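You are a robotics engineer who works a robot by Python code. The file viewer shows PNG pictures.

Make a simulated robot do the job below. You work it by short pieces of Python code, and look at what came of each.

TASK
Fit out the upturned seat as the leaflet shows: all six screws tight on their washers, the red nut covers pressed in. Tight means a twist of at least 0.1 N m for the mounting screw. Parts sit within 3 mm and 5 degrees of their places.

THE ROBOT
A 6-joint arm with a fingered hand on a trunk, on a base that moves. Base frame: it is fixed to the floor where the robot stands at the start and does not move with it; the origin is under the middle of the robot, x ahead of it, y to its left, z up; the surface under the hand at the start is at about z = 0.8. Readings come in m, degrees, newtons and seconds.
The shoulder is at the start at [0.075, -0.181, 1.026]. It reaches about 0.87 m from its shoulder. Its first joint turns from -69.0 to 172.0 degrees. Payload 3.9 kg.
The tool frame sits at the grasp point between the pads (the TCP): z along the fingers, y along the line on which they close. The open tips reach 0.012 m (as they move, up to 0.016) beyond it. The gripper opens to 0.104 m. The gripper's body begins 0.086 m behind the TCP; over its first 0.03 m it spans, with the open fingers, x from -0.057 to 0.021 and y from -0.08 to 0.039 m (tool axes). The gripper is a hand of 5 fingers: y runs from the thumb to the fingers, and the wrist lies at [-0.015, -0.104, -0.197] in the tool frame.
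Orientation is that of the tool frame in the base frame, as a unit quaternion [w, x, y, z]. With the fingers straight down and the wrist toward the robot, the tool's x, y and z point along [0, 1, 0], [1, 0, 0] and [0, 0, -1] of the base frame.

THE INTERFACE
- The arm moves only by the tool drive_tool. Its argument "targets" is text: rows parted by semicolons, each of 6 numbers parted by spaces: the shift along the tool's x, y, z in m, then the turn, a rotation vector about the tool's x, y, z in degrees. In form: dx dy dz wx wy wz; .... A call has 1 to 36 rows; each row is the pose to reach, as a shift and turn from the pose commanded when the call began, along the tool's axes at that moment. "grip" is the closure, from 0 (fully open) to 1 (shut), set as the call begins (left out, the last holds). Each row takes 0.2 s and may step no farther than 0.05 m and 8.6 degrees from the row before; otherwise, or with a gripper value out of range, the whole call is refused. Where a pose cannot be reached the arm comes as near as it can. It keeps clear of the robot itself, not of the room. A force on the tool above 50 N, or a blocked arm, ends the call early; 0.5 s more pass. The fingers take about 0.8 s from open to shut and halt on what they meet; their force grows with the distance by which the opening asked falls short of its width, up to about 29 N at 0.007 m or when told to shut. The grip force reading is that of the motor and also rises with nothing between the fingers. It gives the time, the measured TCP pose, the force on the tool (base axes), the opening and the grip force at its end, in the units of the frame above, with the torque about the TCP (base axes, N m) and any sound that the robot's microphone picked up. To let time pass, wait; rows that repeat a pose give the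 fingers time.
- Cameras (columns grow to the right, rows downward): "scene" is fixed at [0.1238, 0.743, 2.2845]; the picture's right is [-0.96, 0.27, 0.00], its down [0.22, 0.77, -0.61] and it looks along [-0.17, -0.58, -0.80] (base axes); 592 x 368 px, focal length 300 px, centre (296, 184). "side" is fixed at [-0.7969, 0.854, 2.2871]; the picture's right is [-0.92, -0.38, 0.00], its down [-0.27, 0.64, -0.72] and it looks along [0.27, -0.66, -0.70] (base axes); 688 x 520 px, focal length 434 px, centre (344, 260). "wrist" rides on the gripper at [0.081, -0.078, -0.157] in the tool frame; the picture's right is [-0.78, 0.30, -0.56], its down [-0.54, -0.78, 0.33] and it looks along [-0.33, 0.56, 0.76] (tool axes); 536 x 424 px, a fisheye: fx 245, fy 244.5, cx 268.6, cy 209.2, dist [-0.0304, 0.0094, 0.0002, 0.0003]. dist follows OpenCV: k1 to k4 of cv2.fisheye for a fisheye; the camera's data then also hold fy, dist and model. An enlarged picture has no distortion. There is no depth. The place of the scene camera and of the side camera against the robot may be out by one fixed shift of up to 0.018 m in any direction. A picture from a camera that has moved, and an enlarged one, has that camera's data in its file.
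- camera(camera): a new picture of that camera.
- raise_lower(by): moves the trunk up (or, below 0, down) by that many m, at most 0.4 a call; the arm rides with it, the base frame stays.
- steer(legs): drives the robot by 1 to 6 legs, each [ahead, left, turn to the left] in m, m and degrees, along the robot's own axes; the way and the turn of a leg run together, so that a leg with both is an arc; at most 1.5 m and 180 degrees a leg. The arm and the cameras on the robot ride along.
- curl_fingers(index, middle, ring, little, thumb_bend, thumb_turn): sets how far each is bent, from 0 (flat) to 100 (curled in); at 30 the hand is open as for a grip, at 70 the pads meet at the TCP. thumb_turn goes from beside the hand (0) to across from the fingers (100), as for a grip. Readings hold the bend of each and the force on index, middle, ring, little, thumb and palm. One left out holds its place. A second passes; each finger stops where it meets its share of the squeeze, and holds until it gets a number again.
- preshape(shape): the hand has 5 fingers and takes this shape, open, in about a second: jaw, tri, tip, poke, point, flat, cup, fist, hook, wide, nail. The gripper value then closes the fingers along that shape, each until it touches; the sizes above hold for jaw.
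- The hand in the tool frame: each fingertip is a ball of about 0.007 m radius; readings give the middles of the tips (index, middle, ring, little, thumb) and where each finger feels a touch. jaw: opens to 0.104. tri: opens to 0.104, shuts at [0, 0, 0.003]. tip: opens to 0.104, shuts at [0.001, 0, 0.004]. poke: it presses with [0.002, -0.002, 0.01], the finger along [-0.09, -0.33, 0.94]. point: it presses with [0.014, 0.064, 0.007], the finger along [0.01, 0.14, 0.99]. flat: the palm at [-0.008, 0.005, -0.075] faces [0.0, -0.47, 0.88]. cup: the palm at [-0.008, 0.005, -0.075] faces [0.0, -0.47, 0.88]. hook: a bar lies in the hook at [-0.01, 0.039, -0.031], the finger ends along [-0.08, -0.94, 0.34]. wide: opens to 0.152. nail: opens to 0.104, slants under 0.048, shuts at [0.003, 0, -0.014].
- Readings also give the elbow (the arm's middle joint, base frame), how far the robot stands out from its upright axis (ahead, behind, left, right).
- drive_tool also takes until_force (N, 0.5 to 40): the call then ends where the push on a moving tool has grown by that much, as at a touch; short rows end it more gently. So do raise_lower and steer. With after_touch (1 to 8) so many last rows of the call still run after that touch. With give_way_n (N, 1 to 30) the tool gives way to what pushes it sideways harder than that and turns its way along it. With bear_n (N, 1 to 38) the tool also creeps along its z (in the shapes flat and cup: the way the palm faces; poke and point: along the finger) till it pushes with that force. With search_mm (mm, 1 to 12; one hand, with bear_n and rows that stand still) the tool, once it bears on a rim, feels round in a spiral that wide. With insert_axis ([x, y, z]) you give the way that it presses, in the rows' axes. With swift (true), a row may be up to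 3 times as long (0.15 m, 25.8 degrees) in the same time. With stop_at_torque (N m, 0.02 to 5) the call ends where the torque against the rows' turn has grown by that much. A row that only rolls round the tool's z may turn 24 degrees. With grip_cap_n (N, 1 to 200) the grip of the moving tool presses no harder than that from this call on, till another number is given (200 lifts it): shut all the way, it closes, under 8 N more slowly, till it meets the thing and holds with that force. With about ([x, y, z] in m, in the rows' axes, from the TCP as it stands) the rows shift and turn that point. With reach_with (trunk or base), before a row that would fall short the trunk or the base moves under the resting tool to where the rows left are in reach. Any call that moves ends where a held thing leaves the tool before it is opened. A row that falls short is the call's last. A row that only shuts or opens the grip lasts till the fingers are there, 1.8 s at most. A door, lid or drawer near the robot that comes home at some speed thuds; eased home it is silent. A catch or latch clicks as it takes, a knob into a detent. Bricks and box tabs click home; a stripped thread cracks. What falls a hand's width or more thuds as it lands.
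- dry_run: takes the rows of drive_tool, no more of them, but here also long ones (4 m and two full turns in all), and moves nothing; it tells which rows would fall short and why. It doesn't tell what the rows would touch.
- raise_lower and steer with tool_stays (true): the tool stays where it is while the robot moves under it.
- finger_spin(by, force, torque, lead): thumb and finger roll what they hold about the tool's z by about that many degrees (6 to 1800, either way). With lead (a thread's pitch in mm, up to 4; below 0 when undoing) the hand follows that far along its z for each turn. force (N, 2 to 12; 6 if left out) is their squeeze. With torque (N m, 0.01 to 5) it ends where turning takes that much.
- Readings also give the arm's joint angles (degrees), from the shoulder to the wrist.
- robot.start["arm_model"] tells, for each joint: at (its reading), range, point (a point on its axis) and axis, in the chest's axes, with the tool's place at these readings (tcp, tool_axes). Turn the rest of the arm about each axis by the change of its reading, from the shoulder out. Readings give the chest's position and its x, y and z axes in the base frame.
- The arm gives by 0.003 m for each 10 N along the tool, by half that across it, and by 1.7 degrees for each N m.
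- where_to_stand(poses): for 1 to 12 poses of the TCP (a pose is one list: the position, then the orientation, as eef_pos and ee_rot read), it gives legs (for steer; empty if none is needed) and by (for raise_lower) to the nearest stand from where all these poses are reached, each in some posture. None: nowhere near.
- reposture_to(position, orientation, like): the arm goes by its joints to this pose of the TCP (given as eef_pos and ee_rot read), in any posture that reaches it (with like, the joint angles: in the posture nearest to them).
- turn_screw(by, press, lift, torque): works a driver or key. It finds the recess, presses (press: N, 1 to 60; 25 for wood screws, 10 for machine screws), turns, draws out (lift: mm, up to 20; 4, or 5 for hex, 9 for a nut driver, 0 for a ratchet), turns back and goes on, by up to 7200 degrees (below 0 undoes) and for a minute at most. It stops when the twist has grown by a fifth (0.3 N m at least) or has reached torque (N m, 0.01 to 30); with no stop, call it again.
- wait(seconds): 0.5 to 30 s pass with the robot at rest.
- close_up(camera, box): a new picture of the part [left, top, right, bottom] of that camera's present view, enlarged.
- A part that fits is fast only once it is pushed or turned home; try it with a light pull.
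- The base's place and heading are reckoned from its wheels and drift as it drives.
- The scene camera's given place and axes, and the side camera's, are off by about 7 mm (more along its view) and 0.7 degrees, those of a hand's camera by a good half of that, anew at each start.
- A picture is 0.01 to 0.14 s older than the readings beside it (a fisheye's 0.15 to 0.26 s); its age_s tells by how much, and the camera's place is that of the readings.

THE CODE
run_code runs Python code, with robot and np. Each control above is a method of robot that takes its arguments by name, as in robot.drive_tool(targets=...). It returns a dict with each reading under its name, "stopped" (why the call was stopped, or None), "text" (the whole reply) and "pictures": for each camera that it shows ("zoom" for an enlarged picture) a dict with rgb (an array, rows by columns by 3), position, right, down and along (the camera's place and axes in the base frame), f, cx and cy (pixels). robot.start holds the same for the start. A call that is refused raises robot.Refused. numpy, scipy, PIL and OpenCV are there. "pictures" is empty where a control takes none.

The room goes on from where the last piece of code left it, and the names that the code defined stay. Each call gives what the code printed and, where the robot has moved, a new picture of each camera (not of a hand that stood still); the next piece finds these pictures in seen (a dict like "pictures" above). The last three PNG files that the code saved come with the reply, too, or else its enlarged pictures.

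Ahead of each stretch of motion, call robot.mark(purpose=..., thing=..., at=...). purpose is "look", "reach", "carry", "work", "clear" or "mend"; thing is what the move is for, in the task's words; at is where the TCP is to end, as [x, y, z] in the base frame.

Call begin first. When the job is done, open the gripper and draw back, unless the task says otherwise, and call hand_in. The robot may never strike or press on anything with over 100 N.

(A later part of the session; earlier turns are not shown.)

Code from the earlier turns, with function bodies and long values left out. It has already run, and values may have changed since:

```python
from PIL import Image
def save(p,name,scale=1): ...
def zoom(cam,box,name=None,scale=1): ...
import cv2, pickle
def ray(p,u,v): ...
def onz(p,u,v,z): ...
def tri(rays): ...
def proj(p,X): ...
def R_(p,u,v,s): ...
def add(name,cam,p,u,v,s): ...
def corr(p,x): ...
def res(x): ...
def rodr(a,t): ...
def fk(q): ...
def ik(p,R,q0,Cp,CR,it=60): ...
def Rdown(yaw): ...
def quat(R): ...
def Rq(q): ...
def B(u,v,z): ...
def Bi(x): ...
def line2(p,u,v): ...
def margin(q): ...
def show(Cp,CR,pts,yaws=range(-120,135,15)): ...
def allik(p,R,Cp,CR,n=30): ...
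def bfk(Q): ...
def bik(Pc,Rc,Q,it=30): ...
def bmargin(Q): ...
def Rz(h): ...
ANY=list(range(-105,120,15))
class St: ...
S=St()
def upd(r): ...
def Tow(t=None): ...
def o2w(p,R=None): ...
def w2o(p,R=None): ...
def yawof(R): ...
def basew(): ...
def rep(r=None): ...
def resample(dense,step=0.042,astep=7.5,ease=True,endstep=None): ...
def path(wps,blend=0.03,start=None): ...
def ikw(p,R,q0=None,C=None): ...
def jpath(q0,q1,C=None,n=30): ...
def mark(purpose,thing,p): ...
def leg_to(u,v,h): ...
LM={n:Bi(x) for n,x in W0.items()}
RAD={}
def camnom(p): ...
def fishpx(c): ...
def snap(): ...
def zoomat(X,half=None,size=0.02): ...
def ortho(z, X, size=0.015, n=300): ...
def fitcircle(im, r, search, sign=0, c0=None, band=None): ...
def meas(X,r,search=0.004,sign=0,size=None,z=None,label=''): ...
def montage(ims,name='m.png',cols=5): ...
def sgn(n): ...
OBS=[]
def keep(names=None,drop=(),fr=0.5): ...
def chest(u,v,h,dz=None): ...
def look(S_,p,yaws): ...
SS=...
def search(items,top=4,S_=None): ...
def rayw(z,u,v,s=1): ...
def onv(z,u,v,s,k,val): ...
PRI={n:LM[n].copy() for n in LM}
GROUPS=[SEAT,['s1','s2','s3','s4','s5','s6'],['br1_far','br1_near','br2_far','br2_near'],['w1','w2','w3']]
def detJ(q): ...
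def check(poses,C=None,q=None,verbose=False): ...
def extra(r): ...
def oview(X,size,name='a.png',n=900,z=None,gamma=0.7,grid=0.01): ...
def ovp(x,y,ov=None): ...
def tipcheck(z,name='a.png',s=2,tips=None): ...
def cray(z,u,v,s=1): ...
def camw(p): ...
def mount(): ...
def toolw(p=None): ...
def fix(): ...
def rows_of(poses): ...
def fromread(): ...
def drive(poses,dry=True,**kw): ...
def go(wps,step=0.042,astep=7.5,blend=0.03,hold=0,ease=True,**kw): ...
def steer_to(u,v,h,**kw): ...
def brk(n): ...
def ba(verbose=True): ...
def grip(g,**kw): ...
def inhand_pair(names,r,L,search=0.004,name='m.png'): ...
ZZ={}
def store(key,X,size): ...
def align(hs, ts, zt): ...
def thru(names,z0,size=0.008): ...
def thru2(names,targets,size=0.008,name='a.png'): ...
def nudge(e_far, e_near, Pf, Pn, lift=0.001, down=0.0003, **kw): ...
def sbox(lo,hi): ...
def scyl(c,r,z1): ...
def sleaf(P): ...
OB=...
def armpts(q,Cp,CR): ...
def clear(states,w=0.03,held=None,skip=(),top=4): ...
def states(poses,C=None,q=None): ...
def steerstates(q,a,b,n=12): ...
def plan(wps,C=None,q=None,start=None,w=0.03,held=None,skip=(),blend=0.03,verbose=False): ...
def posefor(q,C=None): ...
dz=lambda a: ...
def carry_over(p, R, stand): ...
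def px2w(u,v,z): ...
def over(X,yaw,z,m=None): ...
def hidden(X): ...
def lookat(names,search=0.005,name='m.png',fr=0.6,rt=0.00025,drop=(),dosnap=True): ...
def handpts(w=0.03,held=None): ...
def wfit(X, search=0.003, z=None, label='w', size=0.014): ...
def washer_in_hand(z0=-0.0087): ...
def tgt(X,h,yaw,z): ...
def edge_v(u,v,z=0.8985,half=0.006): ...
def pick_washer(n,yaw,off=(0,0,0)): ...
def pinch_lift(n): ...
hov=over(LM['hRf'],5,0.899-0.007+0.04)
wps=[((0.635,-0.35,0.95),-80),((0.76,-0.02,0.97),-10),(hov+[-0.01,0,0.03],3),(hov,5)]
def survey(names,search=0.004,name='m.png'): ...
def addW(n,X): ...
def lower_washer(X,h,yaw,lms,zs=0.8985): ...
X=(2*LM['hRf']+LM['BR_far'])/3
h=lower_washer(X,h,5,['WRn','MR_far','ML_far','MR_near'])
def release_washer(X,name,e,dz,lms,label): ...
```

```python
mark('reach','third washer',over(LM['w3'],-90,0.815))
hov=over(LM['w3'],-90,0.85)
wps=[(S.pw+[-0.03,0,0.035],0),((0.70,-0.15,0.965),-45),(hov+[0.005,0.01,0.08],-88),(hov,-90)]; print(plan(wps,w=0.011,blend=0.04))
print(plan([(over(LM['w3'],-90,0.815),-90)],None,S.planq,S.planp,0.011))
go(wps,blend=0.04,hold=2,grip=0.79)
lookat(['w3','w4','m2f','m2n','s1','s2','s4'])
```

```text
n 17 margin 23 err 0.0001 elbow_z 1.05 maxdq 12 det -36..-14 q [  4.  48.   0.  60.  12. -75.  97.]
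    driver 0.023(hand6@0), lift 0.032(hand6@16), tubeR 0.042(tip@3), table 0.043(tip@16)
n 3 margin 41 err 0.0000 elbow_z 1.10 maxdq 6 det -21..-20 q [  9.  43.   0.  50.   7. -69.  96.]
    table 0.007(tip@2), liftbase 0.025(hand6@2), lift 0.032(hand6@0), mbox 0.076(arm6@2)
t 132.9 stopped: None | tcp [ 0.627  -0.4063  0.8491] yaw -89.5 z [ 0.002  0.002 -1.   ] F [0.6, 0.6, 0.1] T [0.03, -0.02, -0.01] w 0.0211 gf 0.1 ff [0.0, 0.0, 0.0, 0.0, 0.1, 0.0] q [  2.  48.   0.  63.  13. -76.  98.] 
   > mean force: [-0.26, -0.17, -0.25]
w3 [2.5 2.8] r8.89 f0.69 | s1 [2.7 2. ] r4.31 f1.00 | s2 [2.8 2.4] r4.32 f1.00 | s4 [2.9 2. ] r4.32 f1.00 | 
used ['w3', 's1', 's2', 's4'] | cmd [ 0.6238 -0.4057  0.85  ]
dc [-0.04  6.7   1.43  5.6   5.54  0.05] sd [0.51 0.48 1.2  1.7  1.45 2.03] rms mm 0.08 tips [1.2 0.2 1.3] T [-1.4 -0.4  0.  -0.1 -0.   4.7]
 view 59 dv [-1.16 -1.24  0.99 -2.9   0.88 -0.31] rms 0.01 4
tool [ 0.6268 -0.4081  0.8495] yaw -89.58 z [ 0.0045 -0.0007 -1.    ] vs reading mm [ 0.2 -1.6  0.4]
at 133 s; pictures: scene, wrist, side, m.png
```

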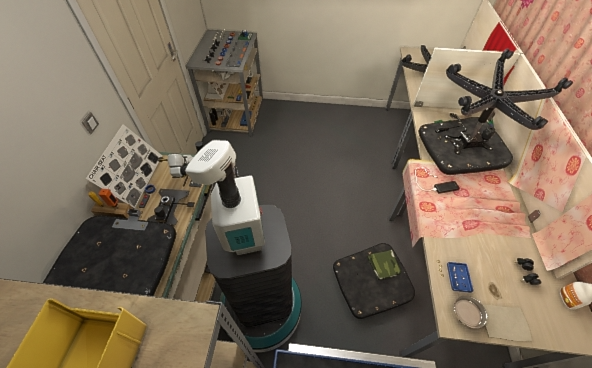

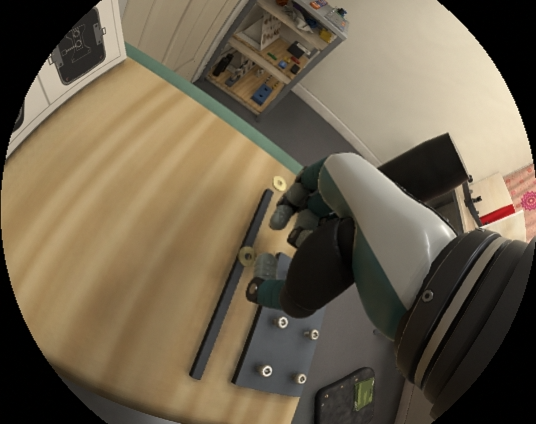

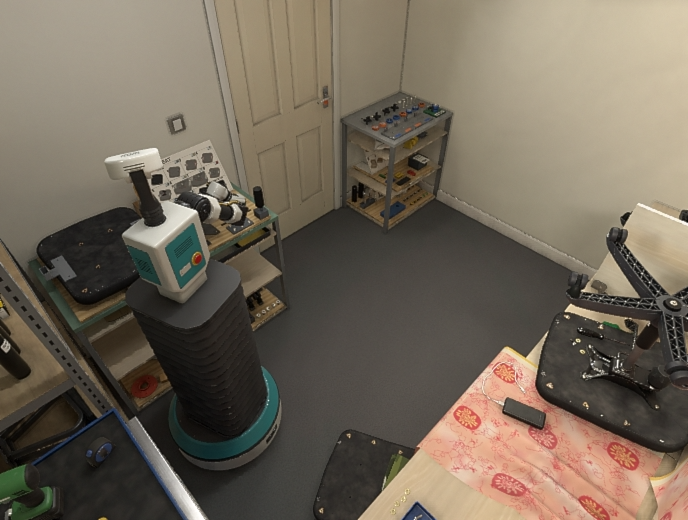

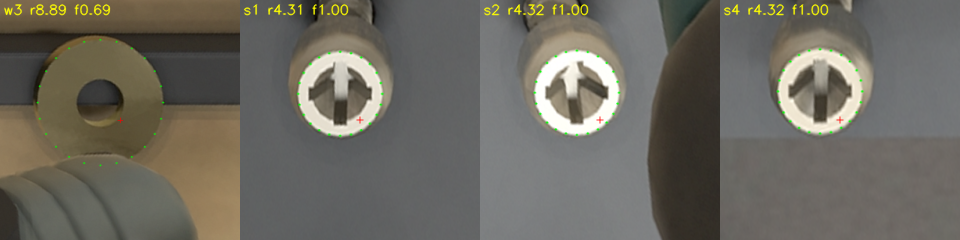

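```python
print(pick_washer('w3',-90,(0.0004,0,0)))
```

```text
t 134.1 stopped: None | tcp [ 0.622  -0.405   0.8179] yaw -89.9 z [ 0.004  0.003 -1.   ] F [0.9, -0.4, 0.1] T [0.0, -0.03, 0.01] w 0.0211 gf 0.2 ff [0.0, 0.1, 0.0, 0.1, 0.0, 0.0] q [  5.  45.   0.  56.   8. -72.  98.] 
t 135.5 stopped: None | tcp [ 0.6222 -0.4035  0.8162] yaw -89.9 z [ 0.004  0.001 -1.   ] F [-0.3, -1.1, 2.6] T [-0.02, 0.0, -0.02] w 0.0218 gf 0.0 ff [2.4, 0.1, 0.0, 0.1, 0.4, 0.1] q [  6.  44.   0.  55.   8. -71.  98.] 
   > mean force: [-0.25, -0.44, 1.93]
   > touch: [[0.0053, 0.0135, -0.0072], -, -, -, [0.0021, -0.0186, -0.0067]]
t 136.3 stopped: None | tcp [ 0.6219 -0.4033  0.8165] yaw -90.1 z [ 0.002  0.    -1.   ] F [-0.4, -1.1, 3.4] T [-0.02, 0.01, 0.0] w 0.013 gf 5.5 ff [3.8, 0.1, 0.0, 0.1, 1.2, 0.0] q [  6.  44.   0.  55.   8. -72.  98.] 
   > touch: [[0.0047, 0.0111, -0.007], -, -, -, [0.0032, -0.0103, -0.0067]]
t 137.5 stopped: None | tcp [ 0.6212 -0.4034  0.8413] yaw -90.1 z [ 0.002  0.002 -1.   ] F [1.2, 0.3, 0.0] T [-0.03, -0.05, -0.01] w 0.0124 gf 5.5 ff [3.8, 0.0, 0.0, 0.0, 3.9, 0.0] q [  2.  48.   0.  62.  12. -76.  99.] 
   > touch: [[0.0035, 0.0076, -0.007], -, -, -, [0.004, -0.0101, -0.0075]]
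True
at 137 s; pictures: scene, wrist, side, a.png
```

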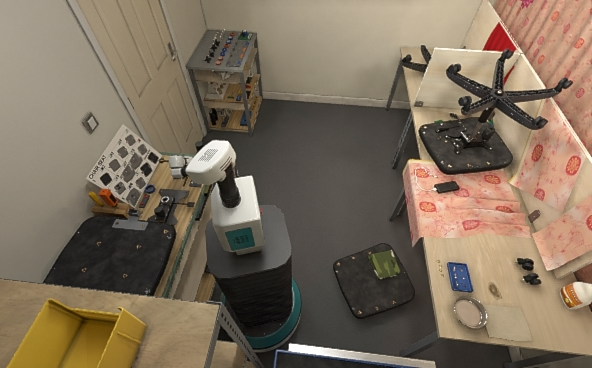

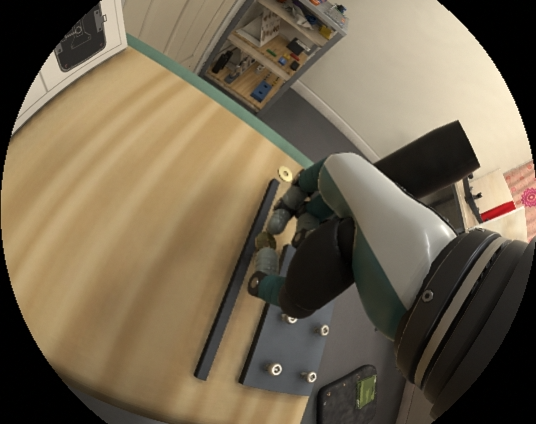

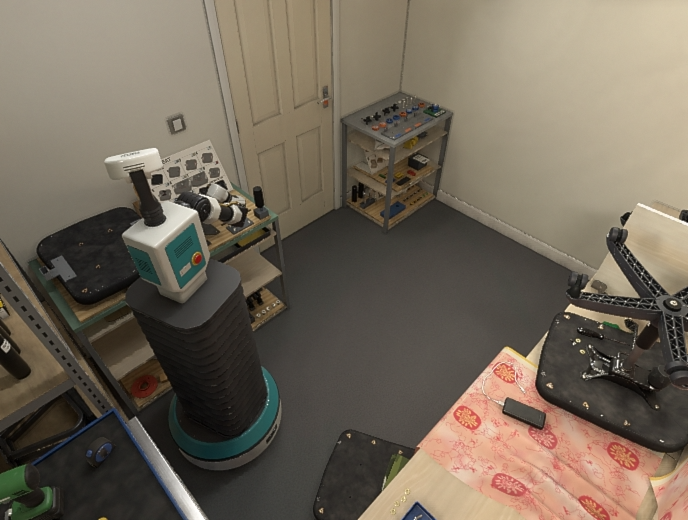

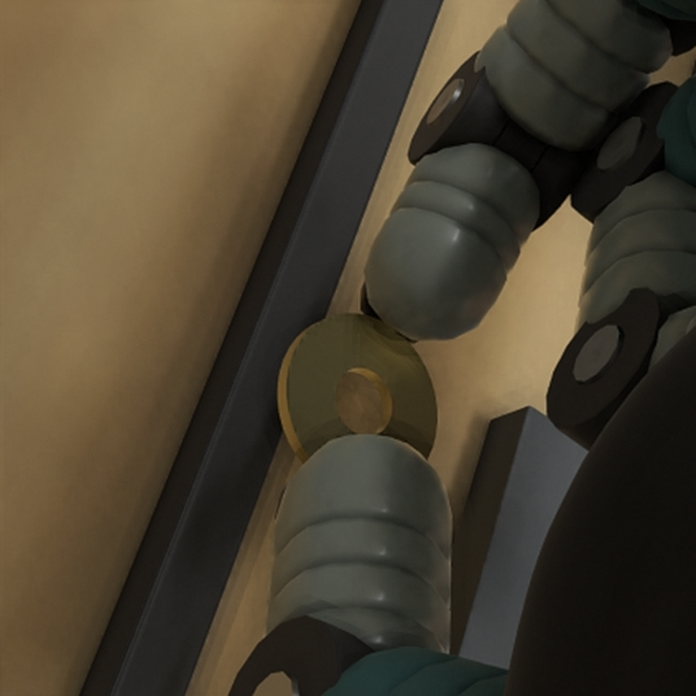

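```python
stL=(0.125,0.17,60)
def to_left(X,yaw,label):
    mark('carry',label,over(X,yaw,0.891))
    pc,Rc_=carry_over((0.75,0.30,0.97),yaw-10,stL)
    wps=[(S.pw+[0.012,0.03,0.10],yawof(S.Rw)+8),(pc,Rc_)]; print(plan(wps,w=0.009,blend=0.05)); print(clear(steerstates(S.planq,basew(),stL),0.009))
    go(wps,blend=0.05); steer_to(*stL)
    hov=over(X,yaw,0.899-0.007+0.04); wps=[(hov+[-0.01,-0.01,0.025],yaw),(hov,yaw)]; print(plan(wps,w=0.009)); go(wps,hold=2)
to_left(LM['hLf'],35,'third washer to the left bracket')
lookat(['hLf','hLn','CL','MR_near','MR_far','ML_near','ML_far','WRf','WRn'],0.007); h=washer_in_hand(); print(LM['hLf']-LM['BL_far'],LM['hLn']-LM['BL_near'])
```

```text
n 13 margin 31 err 0.0001 elbow_z 1.12 maxdq 10 det -21..-7 q [ -5.  50.   0. 110.  21. -74.  53.]
    lift 0.039(hand6@0), table 0.054(tip@0), liftbase 0.058(hand3@0), knob 0.075(tip@12)
tubeR 0.049(tip@3), knob 0.062(tip@2), seat 0.083(tip@5), sock 0.085(tip@0)
t 141.0 stopped: None | tcp [ 0.6823 -0.1435  0.9657] yaw -15.8 z [-0.006 -0.    -1.   ] F [0.1, 0.3, -0.1] T [0.02, -0.01, -0.01] w 0.0123 gf 4.5 ff [3.7, 0.0, 0.1, 0.0, 3.4, 0.1] q [ -5.  50.   0. 110.  21. -75.  53.] 
   > touch: [[0.0036, 0.008, -0.0067], -, -, -, [0.0042, -0.0107, -0.008]]
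t 143.4 stopped: None | tcp [0.7559 0.2925 0.9668] yaw 24.4 z [-0.004 -0.005 -1.   ] F [0.3, -0.7, 0.3] T [0.0, -0.03, 0.01] w 0.0111 gf 3.3 ff [2.8, 0.0, 0.0, 0.0, 2.7, 0.0] q [ -5.  50.   0. 110.  21. -75.  53.] 
   > touch: [[0.0039, 0.0082, -0.0075], -, -, -, [0.0021, -0.0096, -0.0076]]
base [ 0.1254  0.1734 59.4121]
n 6 margin 39 err 0.0002 elbow_z 1.08 maxdq 12 det -29..-12 q [ 35.  27.   0.  60.  14. -62.  13.]
    seat 0.045(tip@5), tubeL 0.063(tip@5), shelf1 0.084(hand12@5), post 0.123(hand7@5)
t 146.0 stopped: None | tcp [0.8531 0.4197 0.9335] yaw 34.9 z [-0.001 -0.002 -1.   ] F [-0.5, -0.5, 1.6] T [0.01, 0.01, 0.04] w 0.011 gf 3.2 ff [3.5, 0.1, 0.0, 0.0, 3.4, 0.1] q [ 34.  27.   0.  63.  14. -63.  14.] 
   > mean force: [-0.12, 0.07, -0.05]
   > touch: [[0.0036, 0.0079, -0.0076], -, -, -, [0.0031, -0.0098, -0.0068]]
hLf [ 3.5 -3.7] r3.76 f0.75 | hLn [ 1.9 -3.2] r3.83 f0.71 | MR_far [ 1.8 -5.7] r3.59 f0.82 | ML_far [ 2.3 -4.9] r3.61 f1.00 | 
used ['hLf', 'hLn', 'MR_far', 'ML_far'] | cmd [0.853 0.421 0.932]
dc [-0.02  6.75  1.54  5.77  5.48  0.23] sd [0.51 0.48 1.19 1.67 1.42 2.  ] rms mm 0.08 tips [1.2 0.2 1.3] T [-2.   1.  -0.  -0.   0.   7.9]
 view 61 dv [-0.01  0.03 -1.1  -0.73 -0.17 -0.09] rms 0.02 4
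tool [0.8523 0.424  0.9315] yaw 34.92 z [ 0.0009  0.0006 -1.    ] vs reading mm [ 1.1  0.2 -1.9]
washer in hand [ 0.0036 -0.002  -0.0087] scale 0.999 f 0.37
[ 0.0001 -0.0012  0.0041] [-0.0007  0.0016  0.0041]
at 146 s; pictures: scene, wrist, side, m.png, w.png
```

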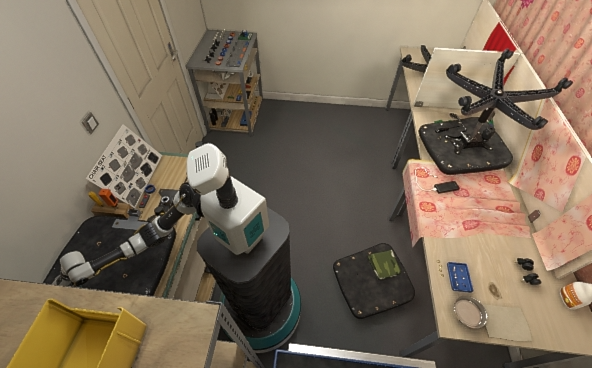

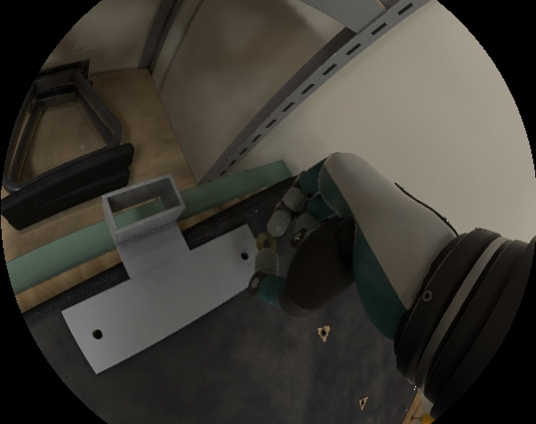

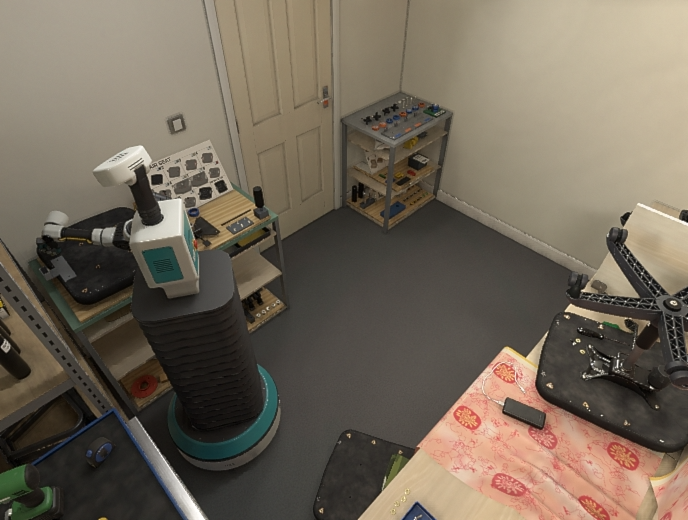

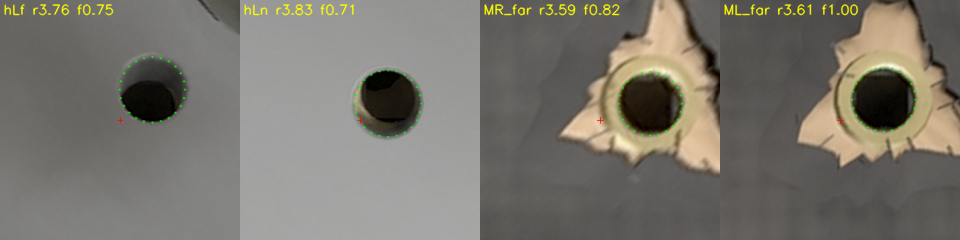

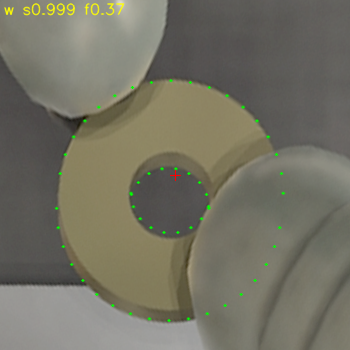

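```python
X=LM['hLf']+[0.0001,0.0002,0]
h=lower_washer(X,h,35,['hLn','MR_far','ML_far'])
```

```text
t 147.2 stopped: None | tcp [0.8543 0.422  0.8928] yaw 35.1 z [-0. -0. -1.] F [-0.5, 0.0, 0.6] T [0.03, 0.01, 0.03] w 0.011 gf 2.7 ff [3.6, 0.0, 0.0, 0.1, 3.4, 0.0] q [ 34.  26.   0.  55.  13. -56.  12.] 
   > mean force: [0.56, -0.09, -0.03]
   > touch: [[0.0027, 0.0086, -0.0073], -, -, -, [0.0027, -0.0097, -0.0069]]
hLn [-0.1 -0.3] r3.81 f0.79 | MR_far [ 0.4 -0.9] r3.58 f0.90 | ML_far [ 0.1 -0.5] r3.60 f1.00 | 
used ['hLn', 'MR_far', 'ML_far'] | cmd [0.8558 0.421  0.8925]
dc [-0.01  6.75  1.54  5.78  5.43  0.26] sd [0.51 0.47 1.19 1.66 1.41 1.99] rms mm 0.08 tips [1.2 0.2 1.3] T [-2.   1.4 -0.  -0.   0.   7.6]
 view 62 dv [ 0.05  0.09 -0.02  0.94  0.17 -0.19] rms 0.01 3
tool [0.8548 0.4218 0.8938] yaw 34.93 z [ 0.0013  0.0015 -1.    ] vs reading mm [ 0.4 -0.4  0.9]
washer in hand [ 0.0036 -0.002  -0.0087] scale 0.999 f 0.39
err mm [-1.0225  0.7226  4.471 ]
at 147 s; pictures: scene, wrist, side, m.png, w.png
```

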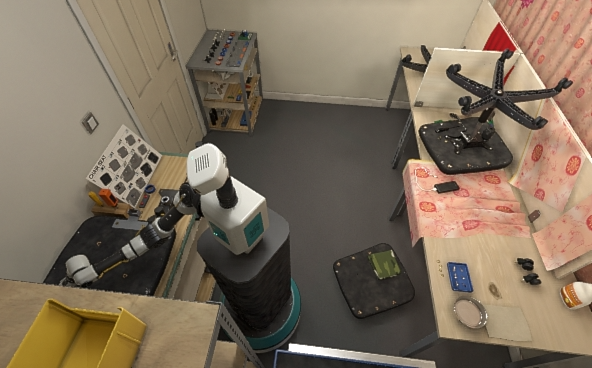

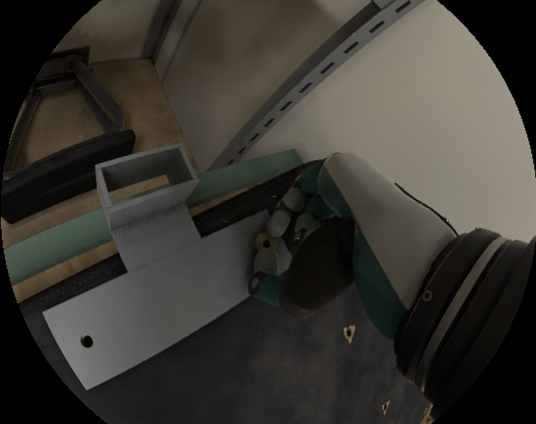

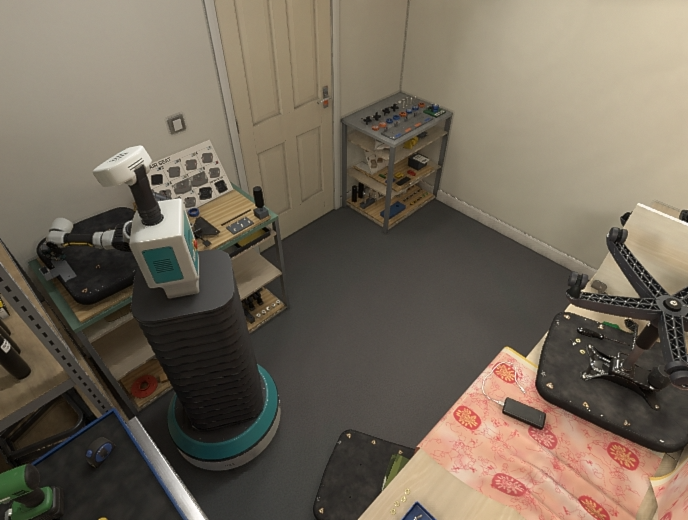

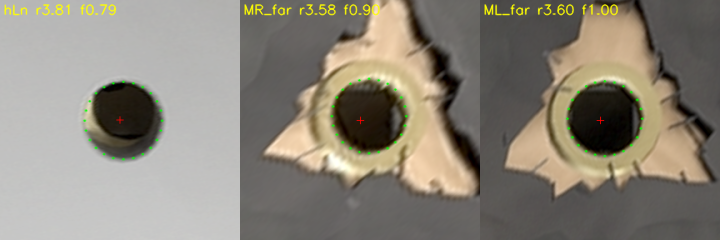

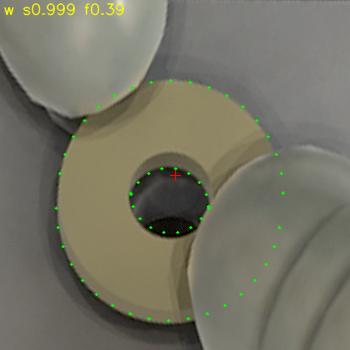

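```python
def settle_washer(X,lms):
    e=S.Wc-X; p=S.pw-np.r_[e[:2],0]; R0=S.Rw; dz=e[2]-0.0020
    drive([(p-[0,0,dz/2],R0)]+[(p-[0,0,dz],R0)]*3,dry=False)
    lookat(lms); h=washer_in_hand(); S.Wc=S.pw+S.Rw@h; print('err mm',(S.Wc-X)*1000)
settle_washer(X,['hLn','MR_far','ML_far'])
```

```text
t 148.1 stopped: None | tcp [0.855  0.4211 0.8922] yaw 35.1 z [ 0.002 -0.001 -1.   ] F [0.8, -1.2, 1.8] T [0.04, 0.04, -0.03] w 0.0113 gf 3.3 ff [3.8, 0.0, 0.0, 0.0, 5.3, 0.0] q [ 35.  26.   0.  55.  14. -55.  12.] 
   > mean force: [-0.44, 0.75, 1.56]
   > touch: [[0.0031, 0.0079, -0.0073], -, -, -, [0.0021, -0.0099, -0.0065]]
hLn [0.4 0.9] r3.80 f0.74 | MR_far [-1.2  4. ] r3.53 f0.96 | ML_far [-1.2  2.3] r3.55 f0.99 | 
used ['hLn', 'MR_far', 'ML_far'] | cmd [0.8558 0.421  0.8913]
dc [-0.03  6.74  1.55  5.73  5.54  0.22] sd [0.5  0.47 1.19 1.66 1.4  1.98] rms mm 0.08 tips [1.2 0.2 1.3] T [-2.2  1.4 -0.  -0.   0.   7.2]
 view 63 dv [-0.15 -0.44  1.07 -1.02 -0.88 -0.9 ] rms 0.01 3
tool [0.8561 0.421  0.8915] yaw 34.92 z [ 0.0021  0.0021 -1.    ] vs reading mm [ 1.1  0.2 -0.8]
washer in hand [ 0.0036 -0.0017 -0.0087] scale 0.993 f 0.45
err mm [0.4917 0.1248 2.2557]
at 148 s; pictures: scene, wrist, side, m.png, w.png
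```

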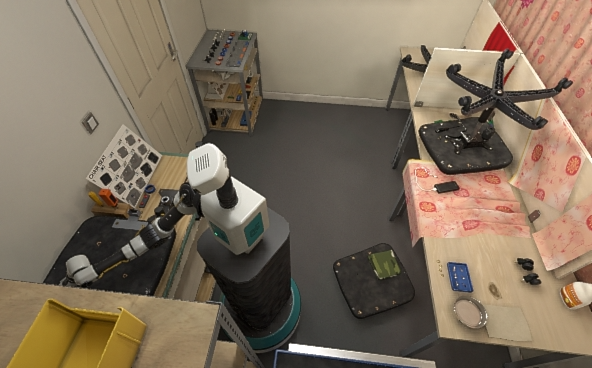

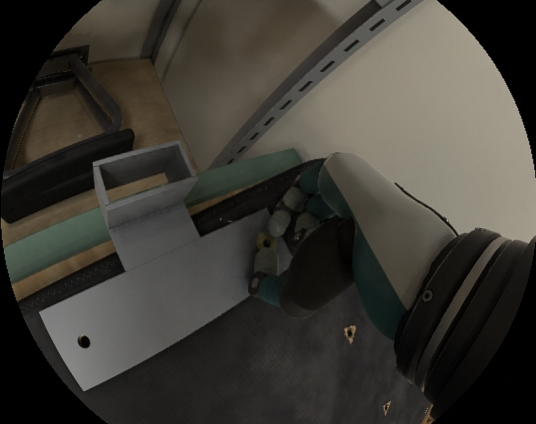

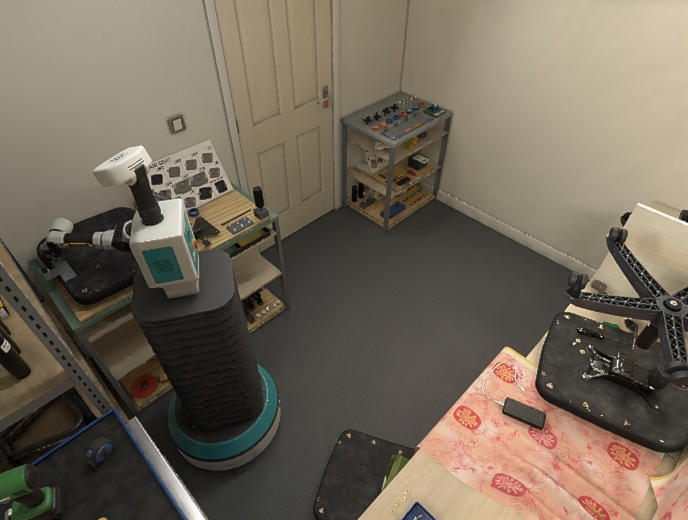

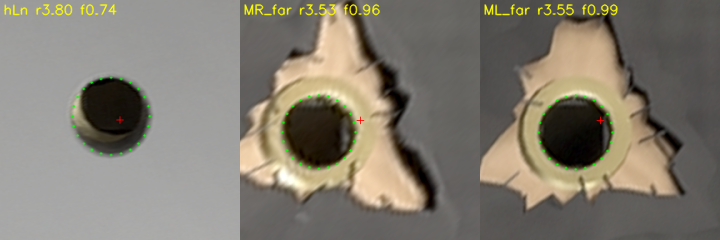

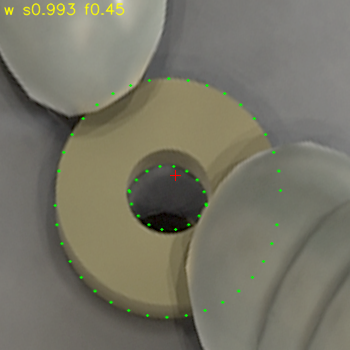

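```python
print(S.pw,yawof(S.Rw),basew())
print({k:np.round(v,4).tolist() for k,v in LM.items()})
print(RAD)
```

```text
[0.8561 0.421  0.8915] 34.915412769797086 [ 0.1241  0.1756 59.4551]
{'BR_far': [0.8521, 0.0428, 0.8938], 'BR_near': [0.7109, 0.0428, 0.8938], 'CR': [0.581, 0.0576, 0.8938], 'ML_far': [0.8931, 0.303, 0.8938], 'ML_near': [0.6849, 0.3078, 0.8938], 'MR_far': [0.893, 0.1627, 0.8938], 'MR_near': [0.6849, 0.1577, 0.8938], 'blk1': [0.8483, -0.0222, 0.8894], 'blk2': [0.8496, -0.0905, 0.8895], 'blk2b': [0.8495, -0.0908, 0.8207], 'br1_far': [0.8196, -0.3242, 0.8194], 'br1_near': [0.6784, -0.3243, 0.8195], 'br2_far': [0.8134, -0.4485, 0.8195], 'br2_near': [0.6725, -0.4464, 0.8195], 'c1': [0.8131, -0.1804, 0.8409], 'c2': [0.8129, -0.1308, 0.8405], 'dhole': [0.901, -0.0567, 0.8894], 'drv': [0.9021, -0.0573, 1.0434], 'knob': [0.6832, -0.0852, 0.919], 'lift': [0.5487, -0.4891, 0.9987], 'mechA': [0.6021, -0.0505, 0.8358], 'mech_far': [0.764, -0.2703, 0.8316], 'mech_near': [0.614, -0.2703, 0.8316], 'ring': [0.809, -0.2411, 0.8442], 's1': [0.579, -0.3173, 0.8346], 's2': [0.579, -0.3623, 0.8346], 's3': [0.579, -0.4073, 0.8346], 's4': [0.539, -0.3172, 0.8346], 's5': [0.5389, -0.3623, 0.8346], 's6': [0.539, -0.4072, 0.8346], 'sock': [0.6853, -0.1703, 0.8959], 'w1': [0.629, -0.3073, 0.8242], 'w2': [0.629, -0.3713, 0.8242], 'w3': [0.6263, -0.4047, 0.8242], 'w4': [0.6198, -0.5028, 0.816], 'w5': [0.8025, -0.0816, 0.8221], 'w6': [0.7966, -0.0537, 0.8214], 'ydrv': [0.9885, -0.0585, 1.0136], 'BL_far': [0.8519, 0.4238, 0.8938], 'BL_near': [0.7112, 0.4225, 0.8938], 'CL': [0.5811, 0.4073, 0.8938], 'hLf': [0.8521, 0.4227, 0.8978], 'hLn': [0.7105, 0.4242, 0.8978], 'm2f': [0.7396, -0.2361, 0.8316], 'm2n': [0.5895, -0.24, 0.8316], 'hRf': [0.8513, 0.0423, 0.8978], 'hRn': [0.7103, 0.0419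, 0.8978], 'wRn': [0.7107, 0.0422, 0.8999], 'WRn': [0.7104, 0.0429, 0.9011], 'WRf': [0.851, 0.0426, 0.9011]}
{'CR': 0.00355, 'ML_far': 0.00355, 'ML_near': 0.00355, 'MR_far': 0.00355, 'MR_near': 0.00355, 's1': 0.0043, 's2': 0.0043, 's3': 0.0043, 's4': 0.0043, 's5': 0.0043, 's6': 0.0043, 'w4': 0.009, 'w5': 0.009, 'w6': 0.009, 'CL': 0.00355, 'hLf': 0.0038, 'hLn': 0.0038, 'm2f': 0.0036, 'm2n': 0.0036, 'WRn': 0.009, 'WRf': 0.009}
at 148 s; pictures: none, as the robot has not moved
```

```python
print(X)
RAD.pop('hLf'); release_washer(X,'WLf',np.zeros(2),0,['hLn','MR_far','ML_far'],'third washer')
print((LM['WLf']-LM['BL_far'])*1000)
```

```text
[0.8521 0.4228 0.898 ]
t 148.8 stopped: None | tcp [0.8551 0.4206 0.8922] yaw 35.0 z [-0. -0. -1.] F [-0.2, 0.0, 2.0] T [0.04, 0.0, -0.01] w 0.0113 gf 5.7 ff [6.6, 0.0, 0.0, 0.1, 6.2, 0.0] q [ 35.  26.   0.  55.  14. -55.  12.] 
   > touch: [[0.0047, 0.0087, -0.007], -, -, -, [0.003, -0.0093, -0.0065]]
t 149.9 stopped: None | tcp [0.8553 0.4211 0.8923] yaw 35.0 z [-0. -0. -1.] F [-0.5, 0.3, 1.4] T [0.04, -0.01, -0.02] w 0.0221 gf 0.0 ff [0.6, 0.0, 0.0, 0.0, 0.5, 0.0] q [ 35.  26.   0.  54.  14. -55.  12.] 
   > mean force: [-0.08, -0.28, 1.26]
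   > touch: [[0.0069, 0.0135, -0.007], -, -, -, [0.0029, -0.0201, -0.0071]]
t 151.6 stopped: None | tcp [0.8571 0.4207 0.9271] yaw 35.0 z [ 0.002 -0.001 -1.   ] F [0.8, 0.7, 0.2] T [-0.01, 0.0, -0.03] w 0.0223 gf 0.0 ff [0.0, 0.0, 0.1, 0.0, 0.0, 0.0] q [ 34.  27.   0.  61.  14. -62.  13.] 
   > mean force: [0.0, -0.4, 0.57]
hLn [0.4 1.3] r3.83 f0.83 | MR_far [1.2 0.4] r3.59 f0.89 | ML_far [1.1 0.9] r3.59 f0.99 | 
used ['hLn', 'MR_far', 'ML_far'] | cmd [0.8561 0.421  0.9275]
dc [-0.03  6.74  1.55  5.74  5.5   0.22] sd [0.5  0.47 1.19 1.66 1.4  1.98] rms mm 0.08 tips [1.2 0.2 1.3] T [-2.4  1.2 -0.  -0.   0.   7.1]
 view 64 dv [-0.2  -0.97 -0.49 -0.05  0.91 -0.42] rms 0.01 3
tool [0.857  0.4202 0.9267] yaw 34.90 z [ 0.      0.0005 -1.    ] vs reading mm [ 0.  -0.2 -0.4]
washer-aim [1.0895 0.4141 1.6   ] 1.008686332351791 0.4722222222222222
[ 1.2468 -0.6046  5.7545]
at 152 s; pictures: scene, wrist, side, m.png, w.png
```

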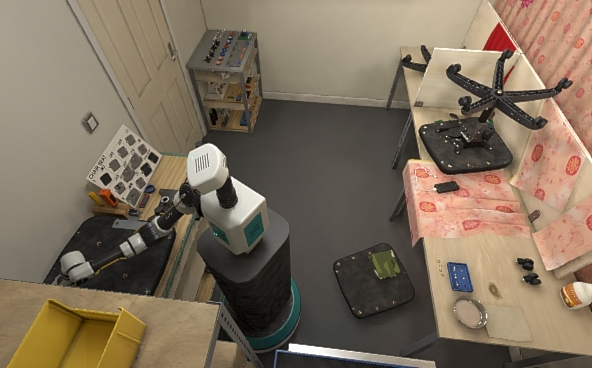

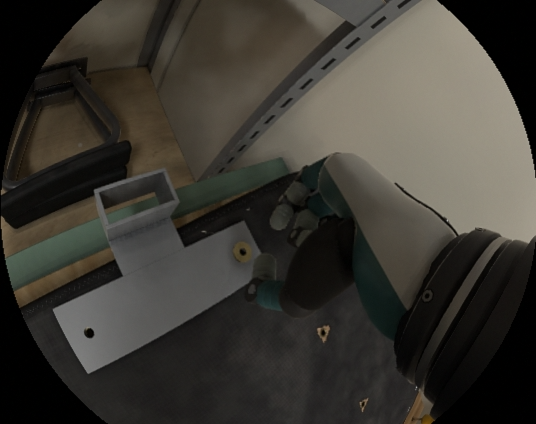

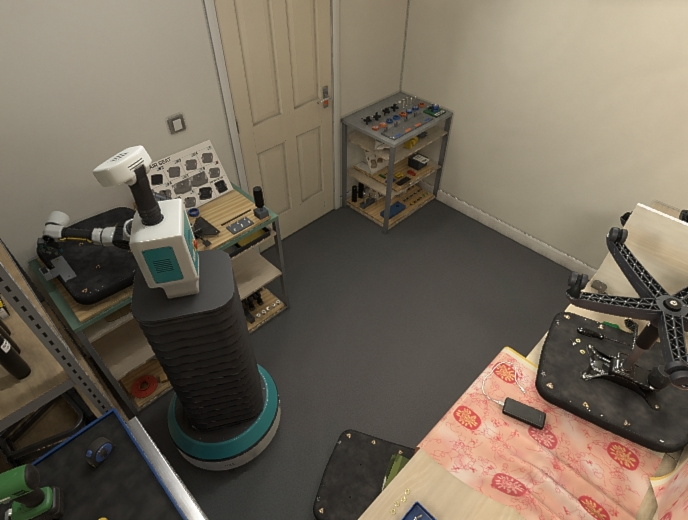

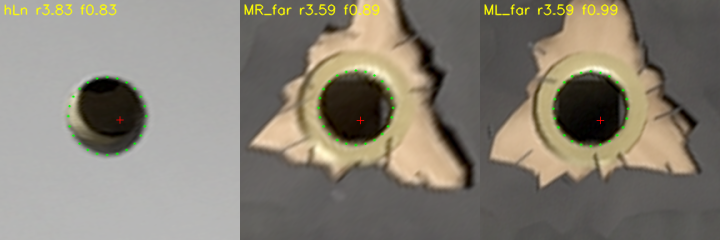

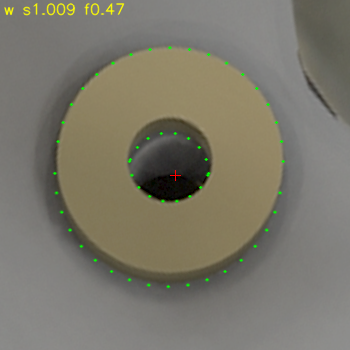

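```python
print(OB)
OBS.pop()
m=wfit(np.array([X[0],X[1],0.9011])); print((m['Y']-LM['BL_far'])*1000,m['sc'],m['fr']); montage([m['im']],'w.png')
```

```text
{'table': <function sbox.<locals>.<lambda> at 0x7fd145704400>, 'seat': <function sbox.<locals>.<lambda> at 0x7fd145706ac0>, 'leaf': <function sleaf at 0x7fd145704a40>, 'driver': <function sbox.<locals>.<lambda> at 0x7fd1457047c0>, 'ydrv': <function scyl.<locals>.<lambda> at 0x7fd145704680>, 'block': <function sbox.<locals>.<lambda> at 0x7fd145704540>, 'lift': <function scyl.<locals>.<lambda> at 0x7fd145705580>, 'liftbase': <function sbox.<locals>.<lambda> at 0x7fd145704fe0>, 'wall': <function sbox.<locals>.<lambda> at 0x7fd145704d60>, 'shelf1': <function sbox.<locals>.<lambda> at 0x7fd1457051c0>, 'post': <function sbox.<locals>.<lambda> at 0x7fd145704860>, 'tubeR': <function sbox.<locals>.<lambda> at 0x7fd145705120>, 'ring': <function scyl.<locals>.<lambda> at 0x7fd145704f40>, 'tubeL': <function sbox.<locals>.<lambda> at 0x7fd145763f60>, 'knob': <function scyl.<locals>.<lambda> at 0x7fd145704ae0>, 'sock': <function scyl.<locals>.<lambda> at 0x7fd145705300>, 'mbox': <function sbox.<locals>.<lambda> at 0x7fd1457044a0>}
[ 0.3261 -0.4768  7.2749] 1.0004710541314064 0.4722222222222222
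at 152 s; pictures: w.png
```

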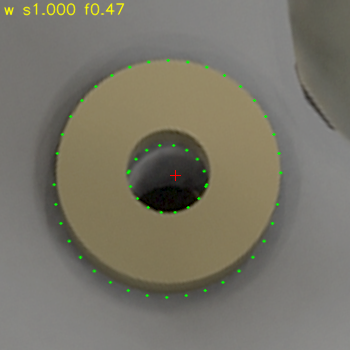

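```python
addW('WLf',m['Y']); OBS.append(('WLf',m['view'],m['d'],m['dist']))
print(SS.shape, SS[:,0].min(),SS[:,0].max(),SS[:,1].min(),SS[:,1].max(),SS[:,2].min(),SS[:,2].max(), ANY)
search([(LM['w4'],(-0.008,0.04),[-90,-75,-60,-45,-30])],top=8)
```

```text
(7245, 4) 0.0 0.16 -0.5 0.1800000000000006 -20.0 90.0 [-105, -90, -75, -60, -45, -30, -15, 0, 15, 30, 45, 60, 75, 90, 105]
[ 0.08 -0.02 15.  ] 30.0 [-60]
[ 0.   -0.08 25.  ] 30.0 [-30]
[ 0.08 -0.18 25.  ] 30.0 [-30]
[ 0.12 -0.16  5.  ] 30.0 [-30]
[ 0.04 -0.08 25.  ] 30.0 [-45]
[ 0.02 -0.12 25.  ] 30.0 [-45]
[ 0.06 -0.06 15.  ] 30.0 [-60]
[ 0.08 -0.12  0.  ] 30.0 [-30]
at 152 s; pictures: none, as the robot has not moved
```

```python
for st in [(0.16,0.10,15),(0.14,0.06,10),(0.125,0.06,15),(0.10,0.04,15),(0.125,0.10,5),(0.125,0.17,10),(0.125,0.17,0)]:
    C=chest(*st)
    for yaw in(-105,-90,-75,-60):
        hov=over(LM['w4'],yaw,0.85); low=over(LM['w4'],yaw,0.81)
        try:
            q0=ikw(hov+[0,0.1,0.12],yaw,C=C)
        except Exception as e: print(e); continue
        q0=q0[0] if isinstance(q0,tuple) else q0
        print(st,yaw,plan([(hov,yaw),(low,yaw)],C=C,q=q0,start=(hov+[0,0.1,0.12],Rdown(yaw)),w=0.012,skip=('table',)).replace('\n',' '))
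Image.fromarray(seen['side']['rgb']).crop((150,150,330,290)).resize((900,700),Image.BICUBIC).save('a.png')
```

```text
(0.16, 0.1, 15) -105 n 7 margin 5 err 0.0001 elbow_z 1.10 maxdq 12 det -23..-15 q [ 18.  40.   0.  41.   2. -73. 102.]     lift -0.025(hand9@5), liftbase -0.009(hand6@6), mbox 0.133(arm6@6), sock 0.145(arm6@6)
(0.16, 0.1, 15) -90 n 7 margin 16 err 0.0001 elbow_z 1.09 maxdq 11 det -22..-10 q [  7.  43.   0.  53.   6. -68.  94.]     lift -0.028(hand9@5), liftbase -0.009(hand6@6), mbox 0.137(arm6@6), sock 0.154(arm6@6)
(0.16, 0.1, 15) -75 n 7 margin 36 err 0.0017 elbow_z 1.10 maxdq 13 det -20..2 q [ -1.  46.   0.  60.  10. -59.  85.]     lift -0.030(hand9@4), liftbase -0.009(hand6@6), mbox 0.152(arm6@6), sock 0.171(arm6@6)
(0.16, 0.1, 15) -60 n 7 margin 30 err 0.0542 elbow_z 1.11 maxdq 17 det -17..-1 q [ -8.  49.   0.  63.  15. -49.  75.]     lift -0.030(hand9@4), liftbase -0.006(hand6@6), mbox 0.173(arm6@6), sock 0.195(arm6@6)
(0.14, 0.06, 10) -105 n 7 margin 3 err 0.0001 elbow_z 1.08 maxdq 11 det -30..-20 q [ 29.  31.   0.  35. -11. -74. 101.]     lift -0.025(hand9@5), liftbase -0.009(hand6@6), mbox 0.133(arm6@6), sock 0.145(arm6@6)
(0.14, 0.06, 10) -90 n 7 margin 10 err 0.0001 elbow_z 1.08 maxdq 10 det -29..-24 q [ 19.  33.   0.  48.  -7. -70.  90.]     lift -0.028(hand9@5), liftbase -0.009(hand6@6), mbox 0.137(arm6@6), sock 0.152(arm6@6)
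(0.14, 0.06, 10) -75 n 7 margin 17 err 0.0000 elbow_z 1.07 maxdq 9 det -26..-20 q [ 12.  35.   0.  57.  -2. -63.  80.]     lift -0.030(hand9@4), liftbase -0.009(hand6@6), mbox 0.150(arm6@6), sock 0.168(arm6@6)
(0.14, 0.06, 10) -60 n 7 margin 27 err 0.0000 elbow_z 1.08 maxdq 9 det -23..-16 q [  6.  39.   0.  62.   5. -55.  68.]     lift -0.030(hand9@4), liftbase -0.006(hand6@6), mbox 0.169(arm6@6), sock 0.190(arm6@6)
(0.125, 0.06, 15) -105 n 7 margin 2 err 0.0001 elbow_z 1.09 maxdq 11 det -27..-19 q [ 26.  35.   0.  35.  -5. -74. 103.]     lift -0.025(hand9@5), liftbase -0.009(hand6@6), mbox 0.133(arm6@6), sock 0.145(arm6@6)
(0.125, 0.06, 15) -90 n 7 margin 10 err 0.0001 elbow_z 1.08 maxdq 10 det -25..-19 q [ 15.  37.   0.  49.  -1. -70.  93.]     lift -0.028(hand9@5), liftbase -0.009(hand6@6), mbox 0.137(arm6@6), sock 0.153(arm6@6)
(0.125, 0.06, 15) -75 n 7 margin 19 err 0.0000 elbow_z 1.08 maxdq 9 det -23..-15 q [  7.  40.   0.  57.   3. -63.  84.]     lift -0.030(hand9@4), liftbase -0.009(hand6@6), mbox 0.151(arm6@6), sock 0.170(arm6@6)
(0.125, 0.06, 15) -60 n 7 margin 33 err 0.0001 elbow_z 1.09 maxdq 9 det -20..-9 q [  1.  43.   0.  62.   9. -54.  73.]     lift -0.030(hand9@4), liftbase -0.006(hand6@6), mbox 0.172(arm6@6), sock 0.193(arm6@6)
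(0.1, 0.04, 15) -105 n 7 margin 3 err 0.0001 elbow_z 1.09 maxdq 13 det -29..-12 q [ 35.  32.   0.  24. -12. -70. 103.]     lift -0.025(hand9@5), liftbase -0.009(hand6@6), mbox 0.133(arm6@6), sock 0.145(arm6@6)
(0.1, 0.04, 15) -90 n 7 margin 9 err 0.0001 elbow_z 1.08 maxdq 10 det -28..-22 q [ 22.  34.   0.  42.  -6. -69.  93.]     lift -0.028(hand9@5), liftbase -0.009(hand6@6), mbox 0.137(arm6@6), sock 0.153(arm6@6)
(0.1, 0.04, 15) -75 n 7 margin 17 err 0.0001 elbow_z 1.08 maxdq 9 det -25..-21 q [ 14.  37.   0.  52.  -1. -63.  82.]     lift -0.030(hand9@4), liftbase -0.009(hand6@6), mbox 0.151(arm6@6), sock 0.170(arm6@6)
(0.1, 0.04, 15) -60 n 7 margin 27 err 0.0000 elbow_z 1.08 maxdq 9 det -22..-16 q [  7.  40.   0.  58.   5. -55.  71.]     lift -0.030(hand9@4), liftbase -0.006(hand6@6), mbox 0.171(arm6@6), sock 0.192(arm6@6)
(0.125, 0.1, 5) -105 n 7 margin 0 err 0.0357 elbow_z 1.10 maxdq 32 det -34..4 q [ 51.  27.   0.   2. -22. -56.  99.]     lift -0.025(hand9@5), liftbase -0.009(hand6@6), mbox 0.126(arm6@6), sock 0.136(arm6@6)
(0.125, 0.1, 5) -90 n 7 margin 9 err 0.0056 elbow_z 1.08 maxdq 19 det -32..-3 q [ 44.  28.   0.  11. -20. -51.  87.]     lift -0.028(hand9@5), liftbase -0.009(hand6@6), mbox 0.135(arm6@6), sock 0.150(arm6@6)
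(0.125, 0.1, 5) -75 n 7 margin 24 err 0.0002 elbow_z 1.08 maxdq 13 det -30..-13 q [ 33.  31.   0.  30. -10. -50.  72.]     lift -0.030(hand9@4), liftbase -0.009(hand6@6), mbox 0.148(arm6@6), sock 0.165(arm6@6)
(0.125, 0.1, 5) -60 n 7 margin 31 err 0.0001 elbow_z 1.09 maxdq 12 det -26..-15 q [ 26.  33.   0.  39.   0. -46.  55.]     lift -0.030(hand9@4), liftbase -0.006(hand6@6), mbox 0.165(arm6@6), sock 0.185(arm6@6)
(0.125, 0.17, 10) -105 n 7 margin 0 err 0.0792 elbow_z 1.12 maxdq 32 det -26..5 q [ 47.  35.   0.   2. -12. -52.  89.]     lift -0.025(hand9@5), liftbase -0.009(hand6@6), mbox 0.110(arm6@6), sock 0.117(arm6@6)
(0.125, 0.17, 10) -90 n 7 margin 0 err 0.0563 elbow_z 1.12 maxdq 29 det -24..4 q [ 46.  36.   0.   2. -10. -43.  77.]     lift -0.028(hand9@5), liftbase -0.009(hand6@6), mbox 0.120(arm6@6), sock 0.131(arm6@6)
(0.125, 0.17, 10) -75 n 7 margin 0 err 0.0368 elbow_z 1.12 maxdq 33 det -22..4 q [ 44.  38.   0.   2.  -5. -33.  62.]     lift -0.030(hand9@4), liftbase -0.009(hand6@6), mbox 0.135(arm6@6), sock 0.150(arm6@6)
(0.125, 0.17, 10) -60 n 7 margin 1 err 0.0234 elbow_z 1.12 maxdq 27 det -18..4 q [ 43.  40.   0.   3.   8. -26.  40.]     lift -0.030(hand9@4), liftbase -0.006(hand6@6), mbox 0.156(arm6@6), sock 0.172(arm6@6)
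(0.125, 0.17, 0) -105 n 7 margin 0 err 0.0948 elbow_z 1.14 maxdq 27 det -31..4 q [ 53.  26.   0.   2. -20. -52.  89.]     lift -0.025(hand9@5), liftbase -0.009(hand6@6), mbox 0.118(arm6@6), sock 0.122(arm6@6)
(0.125, 0.17, 0) -90 n 7 margin 0 err 0.0770 elbow_z 1.12 maxdq 28 det -33..4 q [ 52.  27.   0.   2. -18. -43.  76.]     lift -0.028(hand9@5), liftbase -0.009(hand6@6), mbox 0.124(arm6@6), sock 0.133(arm6@6)
(0.125, 0.17, 0) -75 n 7 margin 18 err 0.0590 elbow_z 1.10 maxdq 24 det -31..-7 q [ 40.  29.   0.  22.  -6. -45.  59.]     lift -0.030(hand9@4), liftbase -0.009(hand6@6), mbox 0.136(arm6@6), sock 0.148(arm6@6)
(0.125, 0.17, 0) -60 n 7 margin 0 err 0.0474 elbow_z 1.10 maxdq 31 det -28..4 q [ 51.  31.   0.   2.  -2. -27.  39.]     lift -0.030(hand9@4), liftbase -0.006(hand6@6), mbox 0.155(arm6@6), sock 0.169(arm6@6)
at 152 s; pictures: a.png
```

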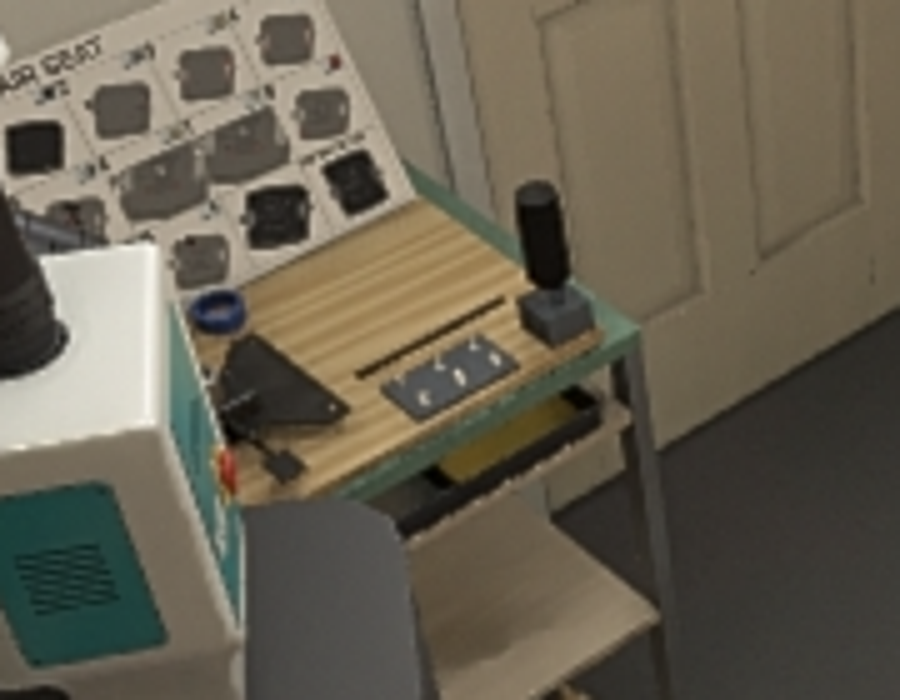

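```python
z1=zoom('side',[228,180,278,230],'a.png',1.0)
print(ZZ.keys())
for n in('lift','liftbase'):
    print(n,[c.cell_contents for c in OB[n].__closure__])
```

```text
dict_keys(['drv', 'dhole', 'cov', 'ring', 'mech', 'sock', 'knob', 'w56'])
lift [(0.552, -0.497), 0.027, 0.995]
liftbase [array([ 0.585, -0.465,  0.855]), array([ 0.52, -0.53,  0.  ])]
at 152 s; pictures: a.png
```

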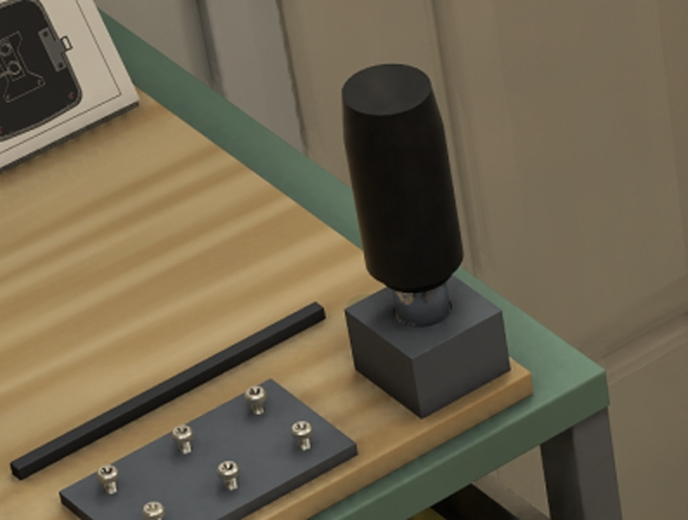

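```python
def prj(z,X):
    o,Rc=camw(z); d=Rc.T@(np.array(X)-o); return np.array([z['cx']+z['f']*d[0]/d[2],z['cy']+z['f']*d[1]/d[2]])
def prjraw(z,X):
    P=w2o(np.array(X,float)); d=P-np.array(z['position']); return np.array([z['cx']+z['f']*d@z['right']/(d@z['along']),z['cy']+z['f']*d@z['down']/(d@z['along'])])
for n in('w4','s1','s3','s6'): print(n,prjraw(z1,LM[n]),prjraw(seen['scene'],LM[n]) if 'scene' in seen else None)
z2=zoom('side',[236,194,262,214],'b.png',1.0)
print([ (o[0],o[1]) for o in OBS if o[0]=='w4'])
```

```text
w4 [359.7263 323.569 ] [197.8384 159.4423]
s1 [101.8806 492.0354] [194.0806 180.4074]
s3 [250.4627 411.6054] [198.6358 169.2436]
s6 [297.1994 447.0784] [204.7976 169.8056]
[('w4', 3), ('w4', 4), ('w4', 25), ('w4', 43), ('w4', 54)]
at 152 s; pictures: b.png
```

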